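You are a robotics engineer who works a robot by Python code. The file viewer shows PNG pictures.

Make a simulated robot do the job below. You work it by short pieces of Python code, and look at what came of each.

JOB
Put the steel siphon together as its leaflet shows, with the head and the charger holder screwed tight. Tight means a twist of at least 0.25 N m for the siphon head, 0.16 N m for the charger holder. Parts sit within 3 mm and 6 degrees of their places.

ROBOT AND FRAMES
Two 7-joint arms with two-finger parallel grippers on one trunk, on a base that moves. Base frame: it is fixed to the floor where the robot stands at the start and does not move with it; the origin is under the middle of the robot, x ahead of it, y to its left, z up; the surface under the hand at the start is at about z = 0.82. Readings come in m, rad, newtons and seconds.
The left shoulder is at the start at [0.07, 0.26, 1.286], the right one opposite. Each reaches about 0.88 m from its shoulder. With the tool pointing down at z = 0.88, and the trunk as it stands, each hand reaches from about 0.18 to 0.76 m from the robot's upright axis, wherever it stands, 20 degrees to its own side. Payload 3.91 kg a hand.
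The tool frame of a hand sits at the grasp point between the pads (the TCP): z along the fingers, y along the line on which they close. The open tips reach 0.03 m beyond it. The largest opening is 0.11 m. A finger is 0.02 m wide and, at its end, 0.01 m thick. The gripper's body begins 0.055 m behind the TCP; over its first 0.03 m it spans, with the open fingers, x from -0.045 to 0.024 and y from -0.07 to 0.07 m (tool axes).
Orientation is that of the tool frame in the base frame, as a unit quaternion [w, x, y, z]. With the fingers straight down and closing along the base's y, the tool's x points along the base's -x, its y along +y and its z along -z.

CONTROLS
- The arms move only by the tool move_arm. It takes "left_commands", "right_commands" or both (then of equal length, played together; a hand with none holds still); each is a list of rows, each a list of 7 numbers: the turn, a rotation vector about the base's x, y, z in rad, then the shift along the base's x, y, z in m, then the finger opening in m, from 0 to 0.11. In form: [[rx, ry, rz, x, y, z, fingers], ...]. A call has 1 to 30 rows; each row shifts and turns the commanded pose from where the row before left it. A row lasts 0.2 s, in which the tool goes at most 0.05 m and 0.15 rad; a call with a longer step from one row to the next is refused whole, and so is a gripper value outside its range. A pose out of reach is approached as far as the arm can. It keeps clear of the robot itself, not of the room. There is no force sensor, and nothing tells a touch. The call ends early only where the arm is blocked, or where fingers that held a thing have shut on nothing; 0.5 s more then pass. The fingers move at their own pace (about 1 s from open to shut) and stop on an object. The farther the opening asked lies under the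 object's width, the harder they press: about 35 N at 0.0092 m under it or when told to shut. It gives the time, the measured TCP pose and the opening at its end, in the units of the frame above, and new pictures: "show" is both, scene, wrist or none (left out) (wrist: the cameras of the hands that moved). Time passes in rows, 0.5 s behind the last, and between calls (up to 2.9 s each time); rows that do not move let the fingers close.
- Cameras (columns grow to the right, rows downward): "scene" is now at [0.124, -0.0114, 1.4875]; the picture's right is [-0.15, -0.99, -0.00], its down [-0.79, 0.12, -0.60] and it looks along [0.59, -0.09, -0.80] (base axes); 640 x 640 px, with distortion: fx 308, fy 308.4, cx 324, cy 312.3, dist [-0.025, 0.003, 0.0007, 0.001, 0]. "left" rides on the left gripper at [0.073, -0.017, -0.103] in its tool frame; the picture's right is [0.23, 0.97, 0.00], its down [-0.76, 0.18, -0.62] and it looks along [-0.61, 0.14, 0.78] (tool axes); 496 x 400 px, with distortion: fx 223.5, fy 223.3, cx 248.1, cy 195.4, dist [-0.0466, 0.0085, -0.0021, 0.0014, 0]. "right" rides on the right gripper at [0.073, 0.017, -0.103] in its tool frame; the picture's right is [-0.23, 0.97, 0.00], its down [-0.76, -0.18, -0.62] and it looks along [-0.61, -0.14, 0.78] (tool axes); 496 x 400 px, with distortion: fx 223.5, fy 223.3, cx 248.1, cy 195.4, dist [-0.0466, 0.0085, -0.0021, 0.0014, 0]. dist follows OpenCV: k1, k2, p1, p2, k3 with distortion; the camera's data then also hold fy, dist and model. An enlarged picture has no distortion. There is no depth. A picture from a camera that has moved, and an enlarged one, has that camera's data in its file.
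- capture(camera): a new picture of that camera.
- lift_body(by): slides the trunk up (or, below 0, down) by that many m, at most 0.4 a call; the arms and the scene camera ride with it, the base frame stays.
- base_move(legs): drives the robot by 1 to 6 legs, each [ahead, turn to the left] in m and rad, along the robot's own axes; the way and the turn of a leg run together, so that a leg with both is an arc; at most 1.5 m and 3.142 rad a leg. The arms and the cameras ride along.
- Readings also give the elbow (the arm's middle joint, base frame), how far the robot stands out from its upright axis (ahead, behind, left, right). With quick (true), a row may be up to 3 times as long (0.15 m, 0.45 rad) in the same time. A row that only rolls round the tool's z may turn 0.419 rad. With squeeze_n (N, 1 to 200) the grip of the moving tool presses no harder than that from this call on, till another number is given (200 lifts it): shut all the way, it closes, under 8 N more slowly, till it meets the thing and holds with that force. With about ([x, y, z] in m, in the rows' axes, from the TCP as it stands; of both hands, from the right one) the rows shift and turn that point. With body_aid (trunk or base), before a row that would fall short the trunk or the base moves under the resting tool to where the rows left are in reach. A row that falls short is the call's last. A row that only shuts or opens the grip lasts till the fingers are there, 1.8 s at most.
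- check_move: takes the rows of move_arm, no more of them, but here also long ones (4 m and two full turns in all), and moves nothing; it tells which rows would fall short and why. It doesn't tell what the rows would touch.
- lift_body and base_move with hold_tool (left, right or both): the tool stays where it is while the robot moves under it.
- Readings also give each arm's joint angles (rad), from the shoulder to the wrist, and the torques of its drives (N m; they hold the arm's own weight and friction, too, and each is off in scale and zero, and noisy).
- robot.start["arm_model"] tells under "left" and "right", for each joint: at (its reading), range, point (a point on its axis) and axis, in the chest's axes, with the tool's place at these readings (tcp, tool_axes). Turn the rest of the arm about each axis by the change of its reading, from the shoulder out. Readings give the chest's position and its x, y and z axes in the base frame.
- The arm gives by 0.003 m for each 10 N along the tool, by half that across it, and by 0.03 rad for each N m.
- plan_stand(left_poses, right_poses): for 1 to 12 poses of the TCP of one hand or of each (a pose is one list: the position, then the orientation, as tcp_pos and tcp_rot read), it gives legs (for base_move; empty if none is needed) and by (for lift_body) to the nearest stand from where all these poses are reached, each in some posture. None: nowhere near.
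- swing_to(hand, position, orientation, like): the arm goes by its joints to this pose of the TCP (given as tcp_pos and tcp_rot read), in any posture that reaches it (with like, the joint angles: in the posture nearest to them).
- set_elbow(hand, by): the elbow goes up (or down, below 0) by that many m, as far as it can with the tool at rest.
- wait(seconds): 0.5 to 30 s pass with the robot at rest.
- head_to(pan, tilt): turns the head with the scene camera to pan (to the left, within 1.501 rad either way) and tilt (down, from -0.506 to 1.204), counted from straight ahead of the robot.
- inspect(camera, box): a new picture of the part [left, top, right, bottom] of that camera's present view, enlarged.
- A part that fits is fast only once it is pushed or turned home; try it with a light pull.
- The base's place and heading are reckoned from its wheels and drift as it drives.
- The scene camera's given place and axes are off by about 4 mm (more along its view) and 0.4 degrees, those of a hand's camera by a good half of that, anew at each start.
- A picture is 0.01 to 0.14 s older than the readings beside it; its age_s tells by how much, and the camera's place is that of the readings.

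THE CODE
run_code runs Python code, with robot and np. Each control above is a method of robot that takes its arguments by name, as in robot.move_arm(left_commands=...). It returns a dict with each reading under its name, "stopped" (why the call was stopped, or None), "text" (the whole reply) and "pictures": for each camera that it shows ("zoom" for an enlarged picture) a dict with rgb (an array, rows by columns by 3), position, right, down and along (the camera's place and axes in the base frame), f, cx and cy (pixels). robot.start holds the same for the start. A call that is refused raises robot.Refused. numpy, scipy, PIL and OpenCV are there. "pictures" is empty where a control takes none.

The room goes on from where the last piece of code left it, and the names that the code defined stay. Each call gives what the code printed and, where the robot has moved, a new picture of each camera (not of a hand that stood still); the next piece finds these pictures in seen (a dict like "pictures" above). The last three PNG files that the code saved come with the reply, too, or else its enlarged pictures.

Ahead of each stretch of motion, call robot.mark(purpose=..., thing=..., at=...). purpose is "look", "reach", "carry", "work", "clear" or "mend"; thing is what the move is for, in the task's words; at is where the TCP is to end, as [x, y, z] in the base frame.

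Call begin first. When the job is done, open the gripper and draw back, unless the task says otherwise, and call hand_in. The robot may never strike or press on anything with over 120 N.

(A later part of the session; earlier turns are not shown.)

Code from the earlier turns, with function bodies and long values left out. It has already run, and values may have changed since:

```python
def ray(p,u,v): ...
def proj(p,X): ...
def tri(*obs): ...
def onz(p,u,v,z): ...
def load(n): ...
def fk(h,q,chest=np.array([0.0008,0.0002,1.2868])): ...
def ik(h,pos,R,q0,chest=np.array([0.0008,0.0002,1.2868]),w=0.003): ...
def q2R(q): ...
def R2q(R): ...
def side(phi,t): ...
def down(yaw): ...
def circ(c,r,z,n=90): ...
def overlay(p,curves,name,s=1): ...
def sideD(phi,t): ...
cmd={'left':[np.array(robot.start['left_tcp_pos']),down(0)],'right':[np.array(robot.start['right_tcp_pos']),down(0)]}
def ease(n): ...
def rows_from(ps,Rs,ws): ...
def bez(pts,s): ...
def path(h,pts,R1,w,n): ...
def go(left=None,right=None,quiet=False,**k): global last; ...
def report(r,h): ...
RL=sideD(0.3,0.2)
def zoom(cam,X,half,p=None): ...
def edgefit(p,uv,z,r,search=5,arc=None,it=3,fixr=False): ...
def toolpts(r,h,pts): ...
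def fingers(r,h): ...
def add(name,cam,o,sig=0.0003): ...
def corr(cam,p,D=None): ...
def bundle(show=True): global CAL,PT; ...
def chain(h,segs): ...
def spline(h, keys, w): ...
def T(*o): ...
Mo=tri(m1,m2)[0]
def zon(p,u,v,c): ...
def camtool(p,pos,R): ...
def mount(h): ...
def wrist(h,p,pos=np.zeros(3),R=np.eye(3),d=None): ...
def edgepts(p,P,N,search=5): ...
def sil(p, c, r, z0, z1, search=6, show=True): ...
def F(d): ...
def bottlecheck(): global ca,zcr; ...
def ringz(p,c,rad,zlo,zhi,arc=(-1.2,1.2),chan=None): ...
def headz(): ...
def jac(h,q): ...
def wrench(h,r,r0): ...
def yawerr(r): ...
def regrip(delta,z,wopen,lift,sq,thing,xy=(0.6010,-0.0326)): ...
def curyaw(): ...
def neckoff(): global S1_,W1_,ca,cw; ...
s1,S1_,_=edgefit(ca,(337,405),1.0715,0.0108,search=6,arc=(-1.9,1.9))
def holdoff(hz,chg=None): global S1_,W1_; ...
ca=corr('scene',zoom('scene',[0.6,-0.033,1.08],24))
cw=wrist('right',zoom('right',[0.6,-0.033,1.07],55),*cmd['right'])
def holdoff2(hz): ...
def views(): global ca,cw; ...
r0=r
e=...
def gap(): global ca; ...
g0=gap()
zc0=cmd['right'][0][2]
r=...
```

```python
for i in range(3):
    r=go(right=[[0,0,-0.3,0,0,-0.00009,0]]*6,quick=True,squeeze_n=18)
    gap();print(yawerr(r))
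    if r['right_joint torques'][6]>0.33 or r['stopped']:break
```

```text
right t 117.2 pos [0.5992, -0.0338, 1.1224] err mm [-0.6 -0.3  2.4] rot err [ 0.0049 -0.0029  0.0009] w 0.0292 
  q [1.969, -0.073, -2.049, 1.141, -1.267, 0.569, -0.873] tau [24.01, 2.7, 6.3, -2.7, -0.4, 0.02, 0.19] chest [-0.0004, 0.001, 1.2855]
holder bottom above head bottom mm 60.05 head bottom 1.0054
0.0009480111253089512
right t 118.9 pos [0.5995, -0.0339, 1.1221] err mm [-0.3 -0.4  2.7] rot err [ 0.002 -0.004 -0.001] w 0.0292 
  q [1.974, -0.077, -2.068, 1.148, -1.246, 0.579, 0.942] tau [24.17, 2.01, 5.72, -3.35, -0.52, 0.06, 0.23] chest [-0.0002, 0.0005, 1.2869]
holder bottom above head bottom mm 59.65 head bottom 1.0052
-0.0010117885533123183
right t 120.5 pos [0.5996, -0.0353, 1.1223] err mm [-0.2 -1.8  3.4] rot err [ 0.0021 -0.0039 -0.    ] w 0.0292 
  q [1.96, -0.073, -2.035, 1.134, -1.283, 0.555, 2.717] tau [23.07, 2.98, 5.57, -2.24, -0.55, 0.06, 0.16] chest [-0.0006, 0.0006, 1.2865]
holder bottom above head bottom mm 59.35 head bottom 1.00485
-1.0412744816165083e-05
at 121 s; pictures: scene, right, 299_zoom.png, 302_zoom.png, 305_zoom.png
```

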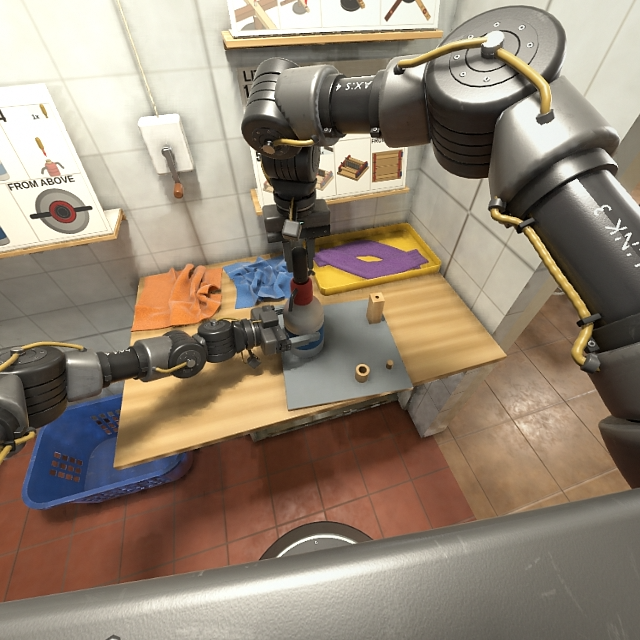

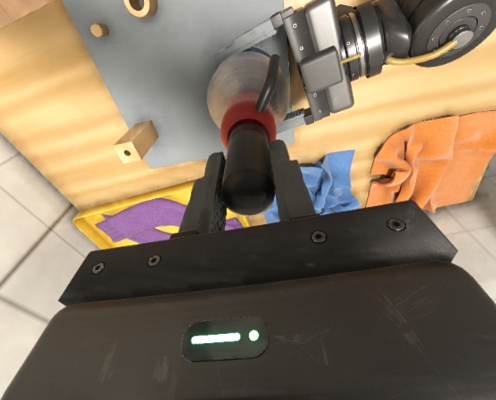

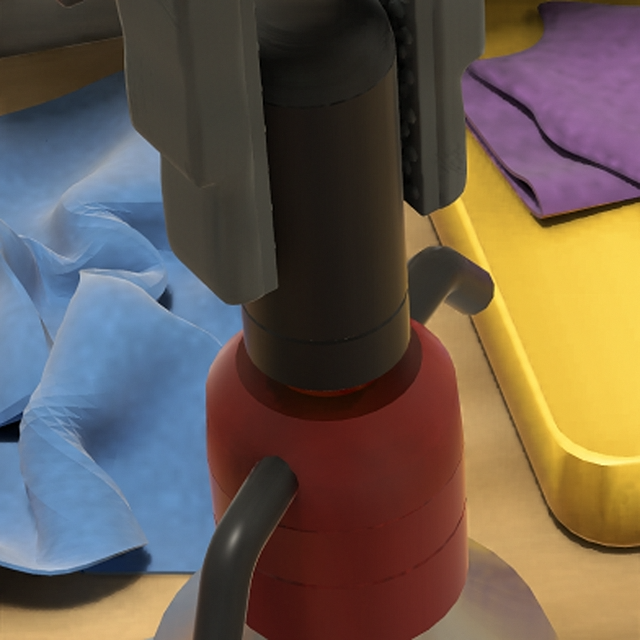

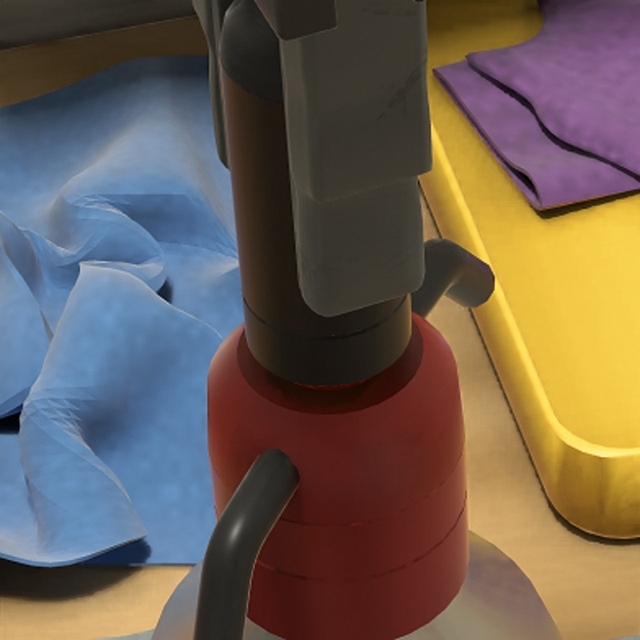

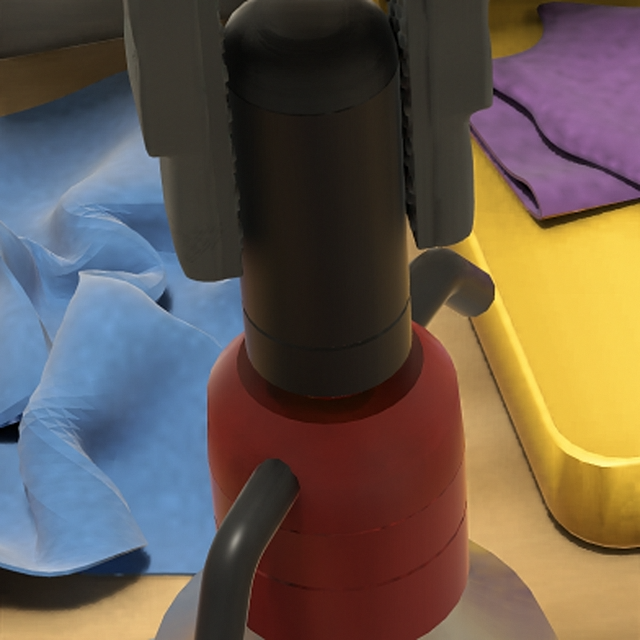

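```python
def rewind(delta,d=(0,0,0)):
    robot.mark(purpose='reach', thing='charger holder', at=[float(x) for x in cmd['right'][0]+d])
    n=int(np.ceil((delta-0.15)/0.41))
    return go(right=[[0,0,0,0,0,0,0.046],[0,0,0.149,*d,0.046]]+[[0,0,(delta-0.149)/n,0,0,0,0.046]]*n)
def stroke(segs,sq=18):
    global r
    robot.mark(purpose='work', thing='charger holder', at=[float(x) for x in cmd['right'][0]-[0,0,0.0013]])
    r=go(right=[[0,0,0,0,0,0,0.0]],squeeze_n=sq)
    assert 0.028<r['right_width']<0.031
    for n,a in segs:
        r=go(right=[[0,0,-a,0,0,-a*0.00027,0]]*n,quick=bool(a>0.149))
        gap();print('yaw lag',round(yawerr(r),4))
        if r['right_joint torques'][6]>0.32 or r['stopped']:return True
    return False
r=rewind(5.5,(0.0002,0.0005,0))
gap()
cw=wrist('right',zoom('right',[0.6,-0.033,1.09],60),*cmd['right']);c=cmd['right'][0]
o_,_,_=sil(cw,c,0.0148,1.075,1.10,8)
assert abs(o_)<0.002
print(stroke([(5,0.275)]*4))
```

```text
right t 124.6 pos [0.5989, -0.0323, 1.1204] err mm [-1.1  0.7  1.5] rot err [-0.0019  0.0007  0.0075] w 0.0465 
  q [2.084, -0.129, -2.327, 1.239, -0.922, 0.735, -2.567] tau [25.87, 2.87, 5.6, -4.49, 0.01, 0.14, 0.14] chest [-0.0001, 0.0004, 1.2872]
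holder bottom above head bottom mm 59.3 head bottom 1.0054
sil off mm -0.37 along [0.82  0.572] r 14.69 edges [(np.float64(14.33), np.float64(0.05)), (np.float64(-15.04), np.float64(0.03))]
right t 126.0 pos [0.6004, -0.0331, 1.1189] err mm [ 0.4 -0.1  0. ] rot err [-0.0012  0.0026  0.0075] w 0.0291 
  q [2.084, -0.127, -2.327, 1.241, -0.92, 0.733, -2.567] tau [25.01, 2.78, 5.98, -4.71, 0.1, 0.07, 0.13] chest [0.0, 0.0003, 1.2872]
right t 127.4 pos [0.6, -0.0332, 1.1186] err mm [ 0.  -0.2  0.1] rot err [0.0008 0.0027 0.0022] w 0.0294 
  q [1.962, -0.08, -2.056, 1.133, -1.265, 0.569, -1.4] tau [26.31, 2.19, 7.19, -4.02, 0.09, -0.18, 0.16] chest [0.0, 0.0002, 1.2872]
holder bottom above head bottom mm 58.9 head bottom 1.00565
yaw lag 0.0022
right t 128.9 pos [0.5998, -0.0332, 1.1187] err mm [-0.2 -0.2  0.6] rot err [ 0.002  -0.0003 -0.0002] w 0.0294 
  q [1.967, -0.079, -2.063, 1.138, -1.255, 0.576, -0.017] tau [26.55, 3.07, 6.5, -3.77, -0.14, -0.3, 0.13] chest [-0.0007, -0.0007, 1.2859]
holder bottom above head bottom mm 58.55 head bottom 1.006
yaw lag -0.0002
right t 130.4 pos [0.5998, -0.0327, 1.1196] err mm [-0.2  0.3  1.8] rot err [ 0.0013 -0.0015 -0.0015] w 0.0294 
  q [1.974, -0.082, -2.079, 1.147, -1.236, 0.583, 1.372] tau [25.01, 2.12, 5.63, -2.92, -0.3, 0.12, 0.17] chest [-0.0008, -0.0007, 1.2858]
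holder bottom above head bottom mm 58.2 head bottom 1.0054
yaw lag -0.0015
right t 131.9 pos [0.5991, -0.0339, 1.1194] err mm [-0.9 -0.9  2. ] rot err [0.002 0.    0.004] w 0.0294 
  q [1.941, -0.072, -2.004, 1.119, -1.316, 0.529, 2.697] tau [24.17, 1.76, 5.72, -2.77, -0.58, 0.16, 0.16] chest [-0.0008, -0.0008, 1.2856]
holder bottom above head bottom mm 52.5 head bottom 1.0052
yaw lag 0.004
False
at 132 s; pictures: scene, right, 318_zoom.png, 321_zoom.png, 324_zoom.png
```

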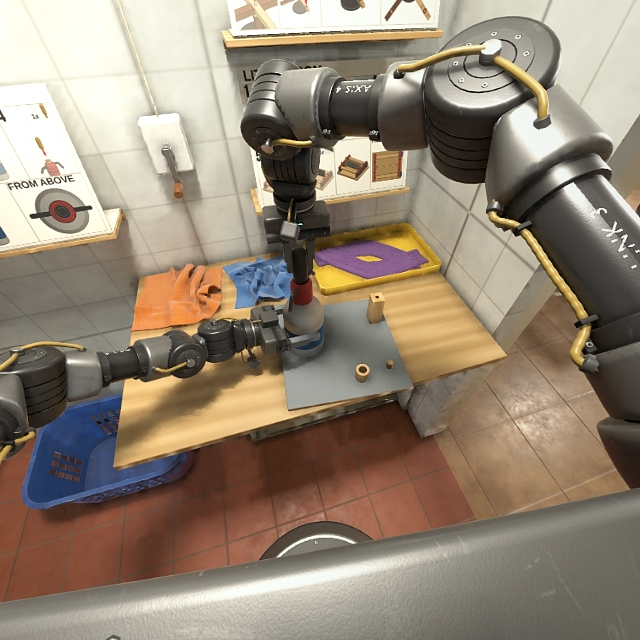

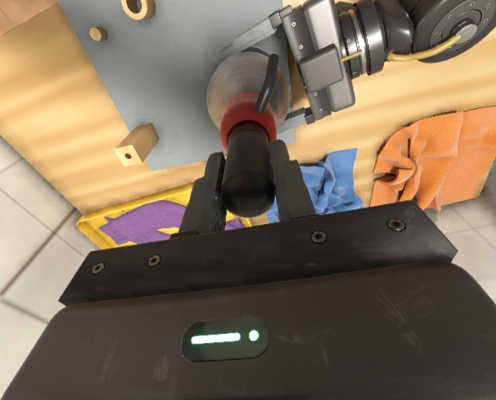

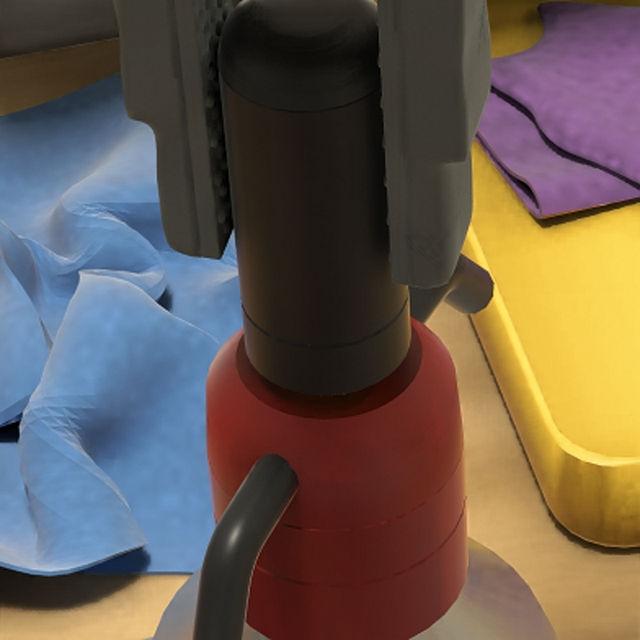

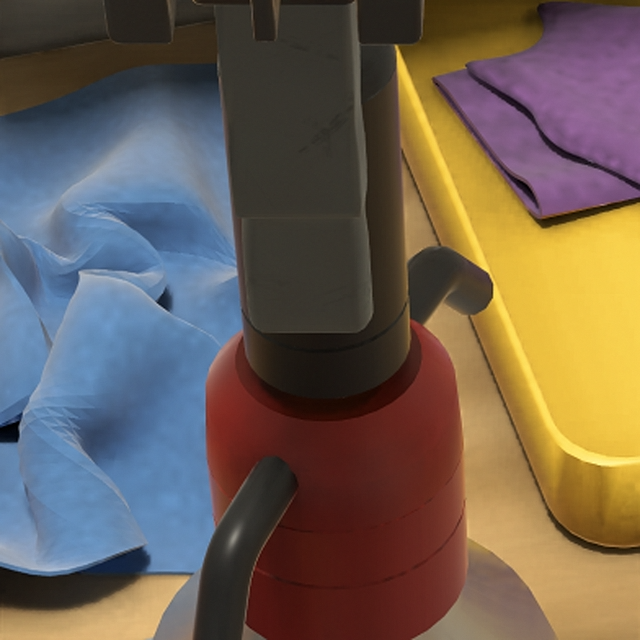

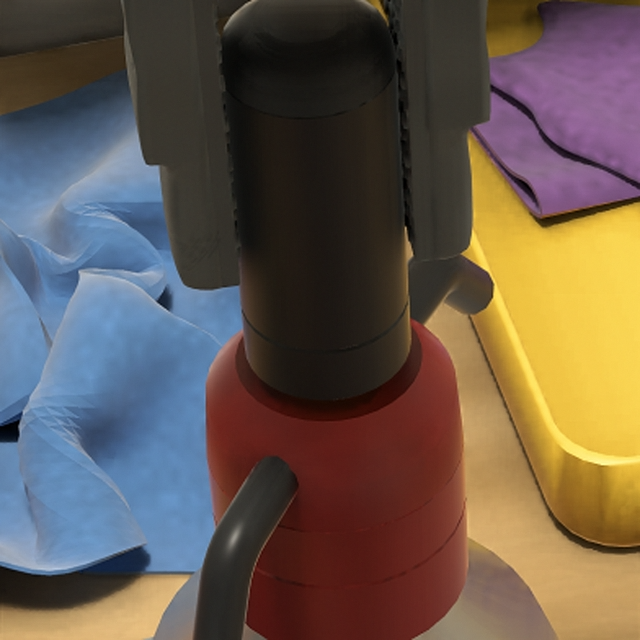

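```python
def gap():
    global ca
    ca=corr('scene',zoom('scene',[0.6,-0.033,1.067],29))
    a2,l,_=sil(ca,S1_,0.024,1.015,1.04,8,show=False);c=S1_[:2]+a2*l
    zh_=ringz(ca,c,0.024,0.997,1.012,arc=(0.0,1.2))
    zb_=ringz(ca,c,0.015,zh_+0.054,zh_+0.062,arc=(-0.9,0.9),chan=lambda im:2*im[...,1]-im[...,0])
    print('holder bottom above head bottom mm',round((zb_-zh_)*1000,2),'head bottom',zh_);return zb_-zh_
r=rewind(5.5,(0.0,0.0,0.0006))
gap()
print(stroke([(5,0.275)]*4))
```

```text
right t 136.0 pos [0.5986, -0.0338, 1.119] err mm [-1.4 -0.8  1. ] rot err [ 0.0012 -0.0026  0.0075] w 0.0463 
  q [2.086, -0.124, -2.328, 1.255, -0.909, 0.723, -2.559] tau [25.75, 2.47, 5.71, -5.06, 0.05, 0.2, 0.08] chest [0.0009, 0.0003, 1.2873]
holder bottom above head bottom mm 57.8 head bottom 1.0056
right t 137.8 pos [0.5992, -0.0334, 1.1189] err mm [-0.8 -0.4  0.9] rot err [-0.0007 -0.0019 -0.0014] w 0.0295 
  q [2.084, -0.126, -2.328, 1.251, -0.911, 0.724, -2.552] tau [26.54, 2.61, 6.6, -4.61, 0.0, 0.37, 0.15] chest [0.0013, 0.0002, 1.2873]
right t 139.6 pos [0.5977, -0.0327, 1.1185] err mm [-2.3  0.3  0.9] rot err [-0.0035 -0.002   0.0022] w 0.0295 
  q [1.963, -0.08, -2.059, 1.147, -1.257, 0.565, -1.388] tau [29.39, 1.73, 8.16, -3.87, 0.03, 0.44, 0.09] chest [0.0014, 0.0002, 1.2873]
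holder bottom above head bottom mm 57.4 head bottom 1.00545
yaw lag 0.0022
right t 141.2 pos [0.598, -0.0328, 1.1181] err mm [-2.   0.2  0.8] rot err [0.     0.     0.0041] w 0.0295 
  q [1.96, -0.077, -2.053, 1.143, -1.262, 0.564, -0.019] tau [28.9, 2.56, 8.1, -3.87, -0.24, 0.05, 0.13] chest [0.0009, -0.0004, 1.2877]
holder bottom above head bottom mm 57.05 head bottom 1.00565
yaw lag 0.0041
right t 142.7 pos [0.6, -0.0336, 1.1162] err mm [ 0.  -0.6 -0.7] rot err [ 0.0069 -0.0019 -0.0056] w 0.0295 
  q [1.96, -0.072, -2.046, 1.148, -1.262, 0.555, 1.365] tau [28.53, 2.63, 8.3, -3.97, -0.49, 0.07, 0.18] chest [0.0009, -0.0006, 1.2872]
holder bottom above head bottom mm 56.7 head bottom 1.00585
yaw lag -0.0056
right t 144.3 pos [0.6005, -0.0332, 1.1158] err mm [ 0.5 -0.2 -0.7] rot err [ 0.0001 -0.004   0.002 ] w 0.0295 
  q [1.939, -0.072, -2.005, 1.122, -1.311, 0.525, 2.704] tau [27.56, 1.54, 7.51, -2.86, -0.49, 0.75, 0.12] chest [0.0007, -0.0004, 1.2876]
holder bottom above head bottom mm 56.35 head bottom 1.00555
yaw lag 0.002
False
at 144 s; pictures: scene, 335_zoom.png, 338_zoom.png, 341_zoom.png
```

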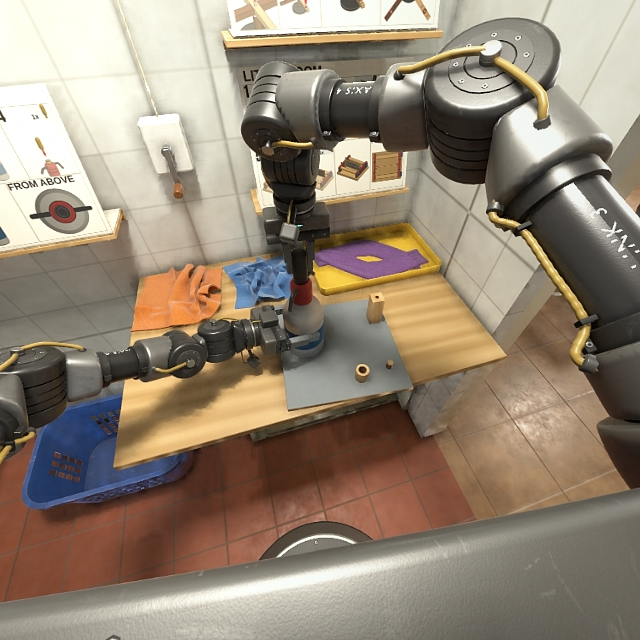

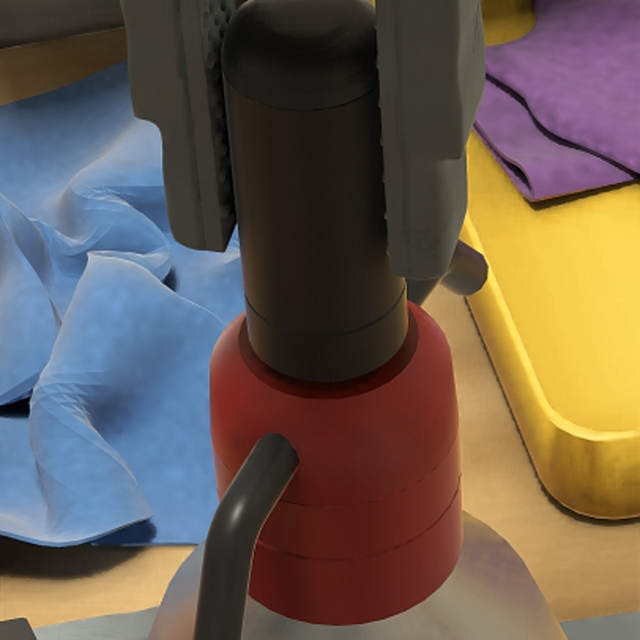

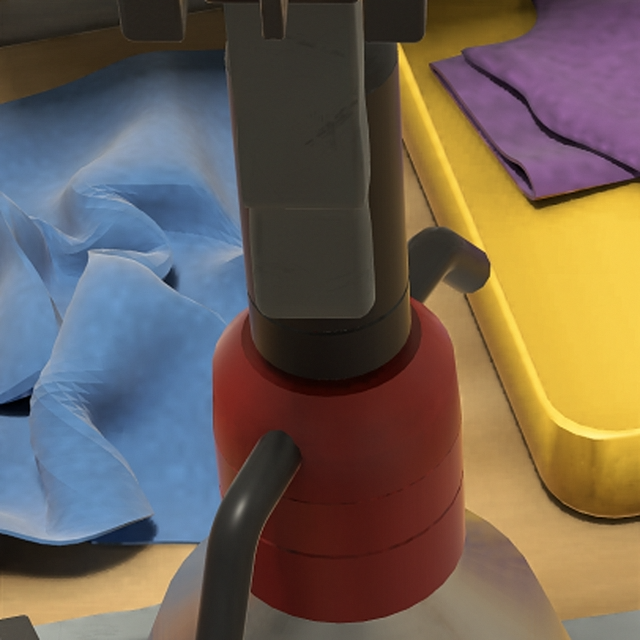

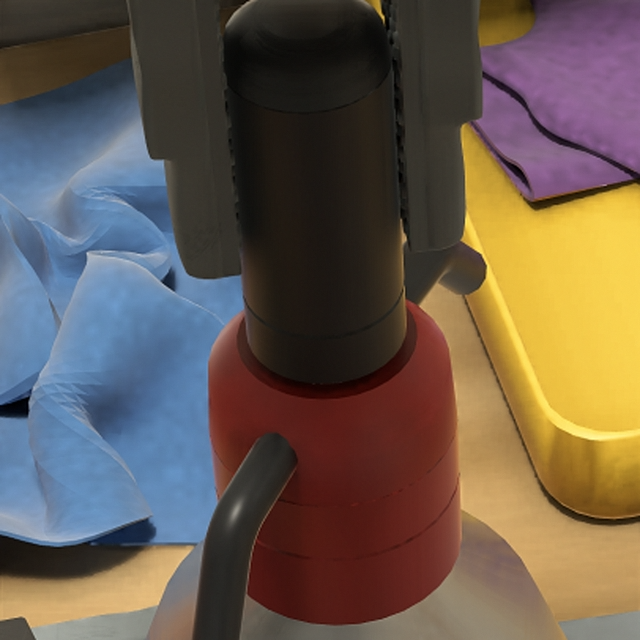

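```python
r=rewind(4.0,(0.0,0.0,-0.0002))
print(stroke([(7,0.275),(4,0.148),(3,0.148),(3,0.148),(3,0.148)],sq=22))
print(r['left_joint torques'])
```

```text
right t 148.4 pos [0.599, -0.0337, 1.1157] err mm [-1.  -0.7 -0.6] rot err [-0.0018 -0.0009  0.0001] w 0.046 
  q [2.058, -0.113, -2.274, 1.23, -0.991, 0.696, -1.103] tau [25.42, 3.24, 5.94, -3.94, 0.02, 0.01, 0.18] chest [0.0006, -0.0003, 1.2874]
right t 149.5 pos [0.5993, -0.0334, 1.1161] err mm [-0.7 -0.4 -0.2] rot err [-0.0027  0.0009  0.001 ] w 0.0291 
  q [2.058, -0.115, -2.276, 1.225, -0.991, 0.7, -1.107] tau [25.66, 3.79, 5.87, -3.99, -0.25, -0.11, 0.16] chest [0.0004, -0.0, 1.2874]
right t 151.4 pos [0.5985, -0.0312, 1.1163] err mm [-1.5  1.8  0.5] rot err [-0.0008  0.0027 -0.0056] w 0.029 
  q [1.953, -0.08, -2.051, 1.127, -1.269, 0.564, 0.653] tau [24.62, 1.68, 6.38, -3.52, 0.01, -0.23, 0.12] chest [0.0004, -0.0002, 1.288]
holder bottom above head bottom mm 55.95 head bottom 1.006
yaw lag -0.0056
right t 152.5 pos [0.601, -0.0342, 1.1152] err mm [ 1.  -1.2 -0.4] rot err [0.0043 0.0013 0.0152] w 0.0293 
  q [1.963, -0.077, -2.063, 1.145, -1.248, 0.569, 1.239] tau [25.45, 1.82, 6.42, -4.0, -0.4, 0.19, 0.57] chest [-0.0004, -0.0012, 1.2859]
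holder bottom above head bottom mm 55.8 head bottom 1.0059
yaw lag 0.0152
True
[18.05, -2.93, 6.9, 1.88, 1.59, 0.63, 0.16]
at 153 s; pictures: scene, right, 347_zoom.png, 350_zoom.png
```

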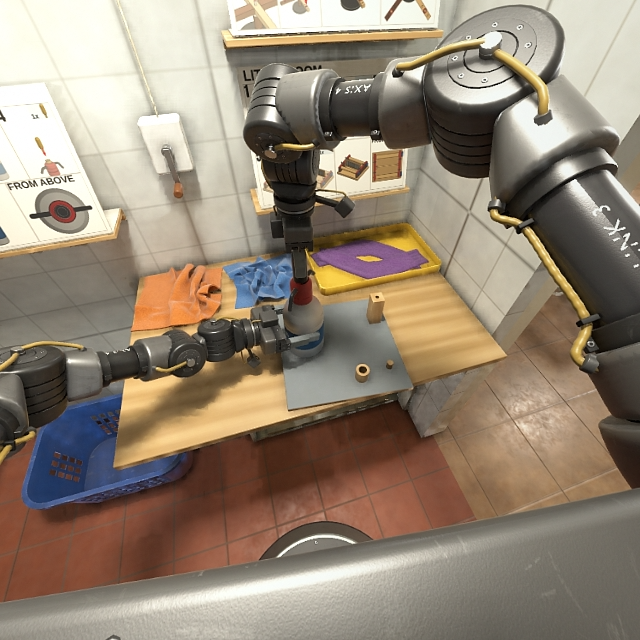

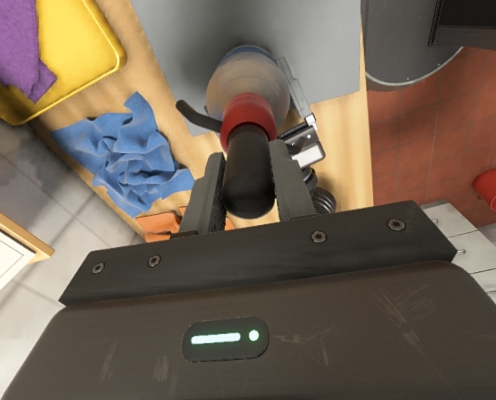

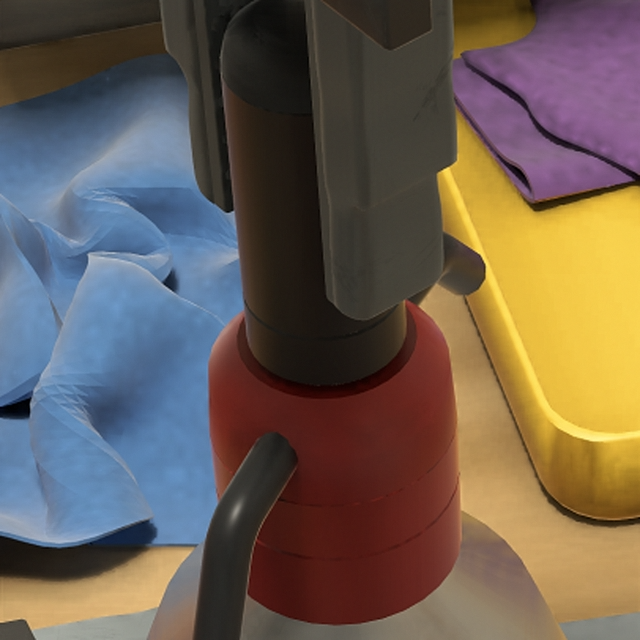

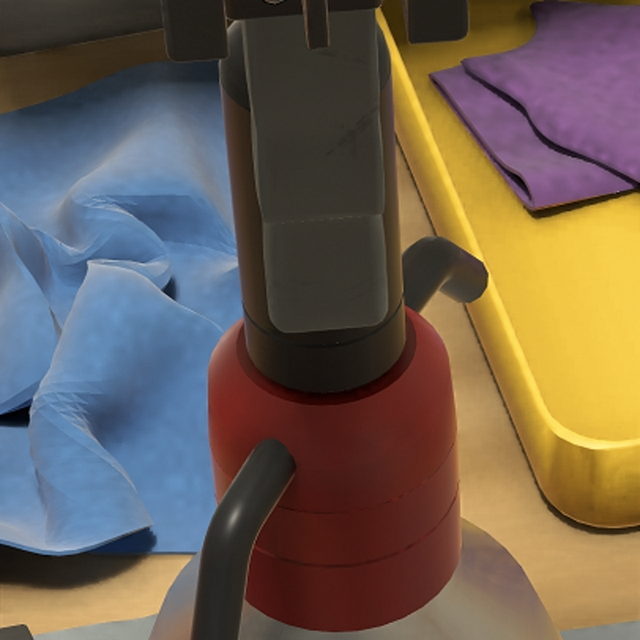

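```python
pR=cmd['right'][0].copy();pL=cmd['left'][0].copy()
endR=[0.555,-0.17,1.225];endL=pL-0.13*RL[:,2]+[0,0,0.02]
robot.mark(purpose='clear', thing='charger holder', at=[float(pR[0]),float(pR[1]),float(pR[2])])
r=go(right=[[0,0,0,0,0,0,0.07]])
robot.mark(purpose='clear', thing='siphon bottle', at=[float(x) for x in pL])
r=go(left=[[0,0,0,0,0,0,0.11]])
assert r['left_width']>0.106 and r['right_width']>0.06
robot.mark(purpose='clear', thing='steel siphon', at=endR)
rowsR=spline('right',[(1,[pR[0],pR[1],1.135],0),(3,[0.599,-0.036,1.195],0),(6,[0.568,-0.13,1.223],0),(8,endR,0)],0.07)
rowsL=path('left',[pL-0.07*RL[:,2],endL],None,0.11,8)
r=go(left=rowsL,right=rowsR)
zf=corr('scene',zoom('scene',[0.6,-0.033,0.99],62))
gap()
zlf=robot.inspect(camera='left',box=[110,0,400,234])['pictures']['zoom']
cl=wrist('left',zlf,*cmd['left'])
sil(cl,Mo,0.048,0.895,0.92,8);sil(cl,Mo,0.024,1.008,1.022,6);sil(cl,Mo,0.015,1.068,1.085,6)
sil(zf,Mo,0.048,0.895,0.92,8);sil(zf,Mo,0.024,1.012,1.04,6);sil(zf,Mo,0.015,1.09,1.12,6)
```

```text
right t 153.5 pos [0.6007, -0.0341, 1.1148] err mm [ 0.7 -1.1 -0.8] rot err [ 0.0043  0.0013 -0.0046] w 0.0701 
  q [1.962, -0.075, -2.059, 1.143, -1.253, 0.565, 1.255] tau [26.14, 1.92, 6.91, -3.6, -0.03, 0.18, 0.13] chest [-0.0005, -0.0011, 1.286]
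left t 154.1 pos [0.5966, -0.0195, 0.9256] err mm [0.3 1.5 0.6] rot err [-0.0018  0.002  -0.0012] w 0.1101 
  q [1.08, 0.401, -1.822, 1.326, 0.222, 0.284, 1.157] tau [18.48, -2.2, 7.82, 0.92, 2.12, 0.3, 0.09] chest [-0.0005, -0.0011, 1.286]
max step 0.0426 0.0
left t 156.2 pos [0.5566, 0.1027, 0.9714] err mm [-2.   2.   0.6] rot err [-0.0018  0.002  -0.0012] w 0.1101 
  q [1.162, 0.749, -1.866, 1.651, 0.216, 0.318, 1.136] tau [16.09, 0.2, 8.34, 0.79, 2.02, 0.49, 0.13] chest [-0.0007, -0.0012, 1.2862]
right t 156.2 pos [0.5566, -0.1708, 1.2237] err mm [ 1.6 -0.8 -1.3] rot err [ 0.0057 -0.0001 -0.0018] w 0.0701 
  q [2.276, 0.264, -2.138, 1.555, -1.227, 0.681, 1.255] tau [23.27, -1.13, 7.42, -4.22, -0.11, 0.2, 0.13] chest [-0.0007, -0.0012, 1.2862]
holder bottom above head bottom mm 55.85 head bottom 1.0059
sil off mm 2.24 along [0.94  0.341] r 47.61 edges [(np.float64(49.81), np.float64(0.05)), (np.float64(-45.4), np.float64(0.04))]
sil off mm 2.48 along [0.94  0.341] r 24.04 edges [(np.float64(26.51), np.float64(0.85)), (np.float64(-21.58), np.float64(0.06))]
sil off mm 1.62 along [0.94  0.341] r 14.52 edges [(np.float64(16.14), np.float64(0.01)), (np.float64(-12.9), np.float64(0.07))]
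sil off mm 0.69 along [0.045 0.999] r 48.09 edges [(np.float64(48.77), np.float64(0.55)), (np.float64(-47.4), np.float64(0.02))]
sil off mm 0.78 along [0.045 0.999] r 23.74 edges [(np.float64(24.52), np.float64(1.05)), (np.float64(-22.96), np.float64(0.08))]
sil off mm 0.82 along [0.045 0.999] r 14.74 edges [(np.float64(15.55), np.float64(0.14)), (np.float64(-13.92), np.float64(0.12))]
at 156 s; pictures: scene, right, left, 356_zoom.png, 358_zoom.png, 359_zoom.png
```

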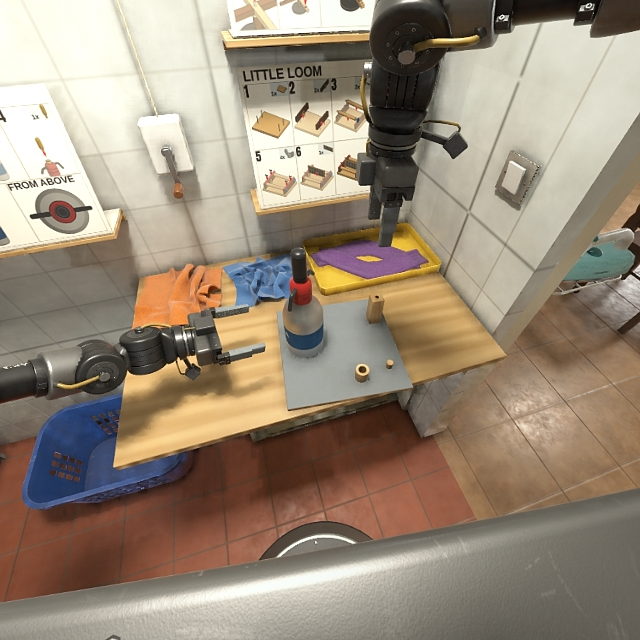

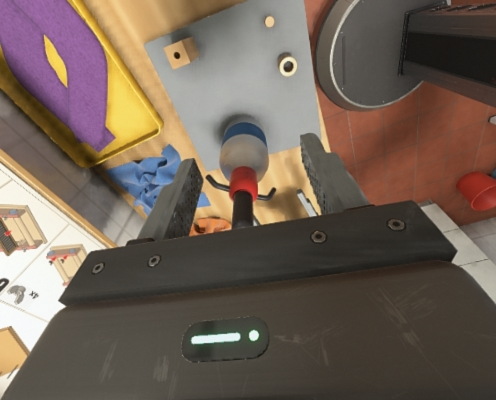

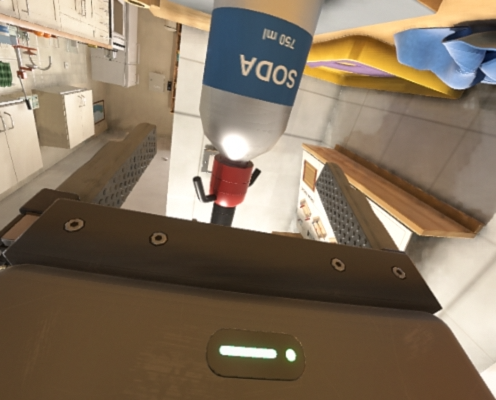

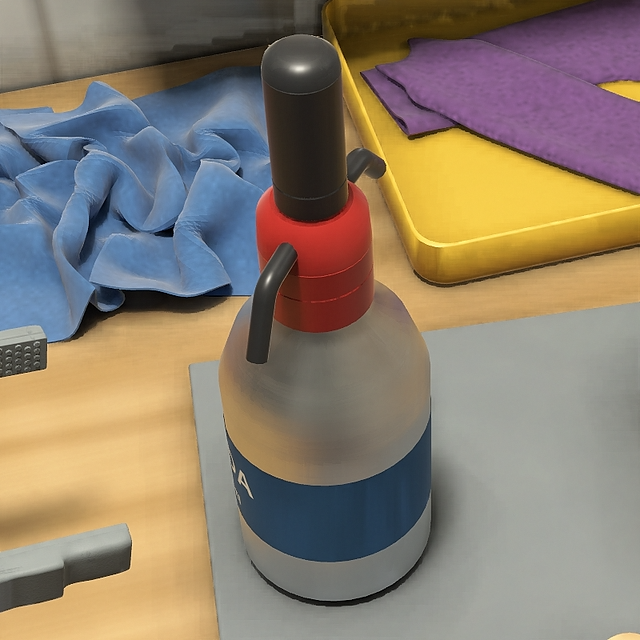

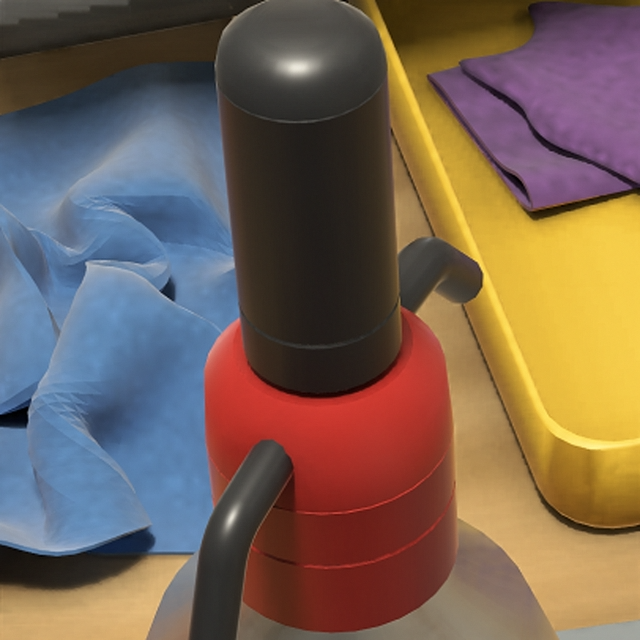

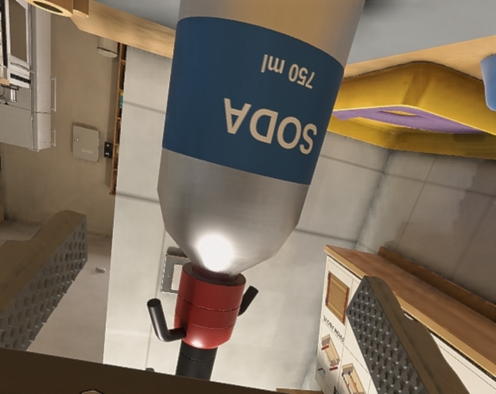

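Request:
hand_in()

```text
Handed in.
```

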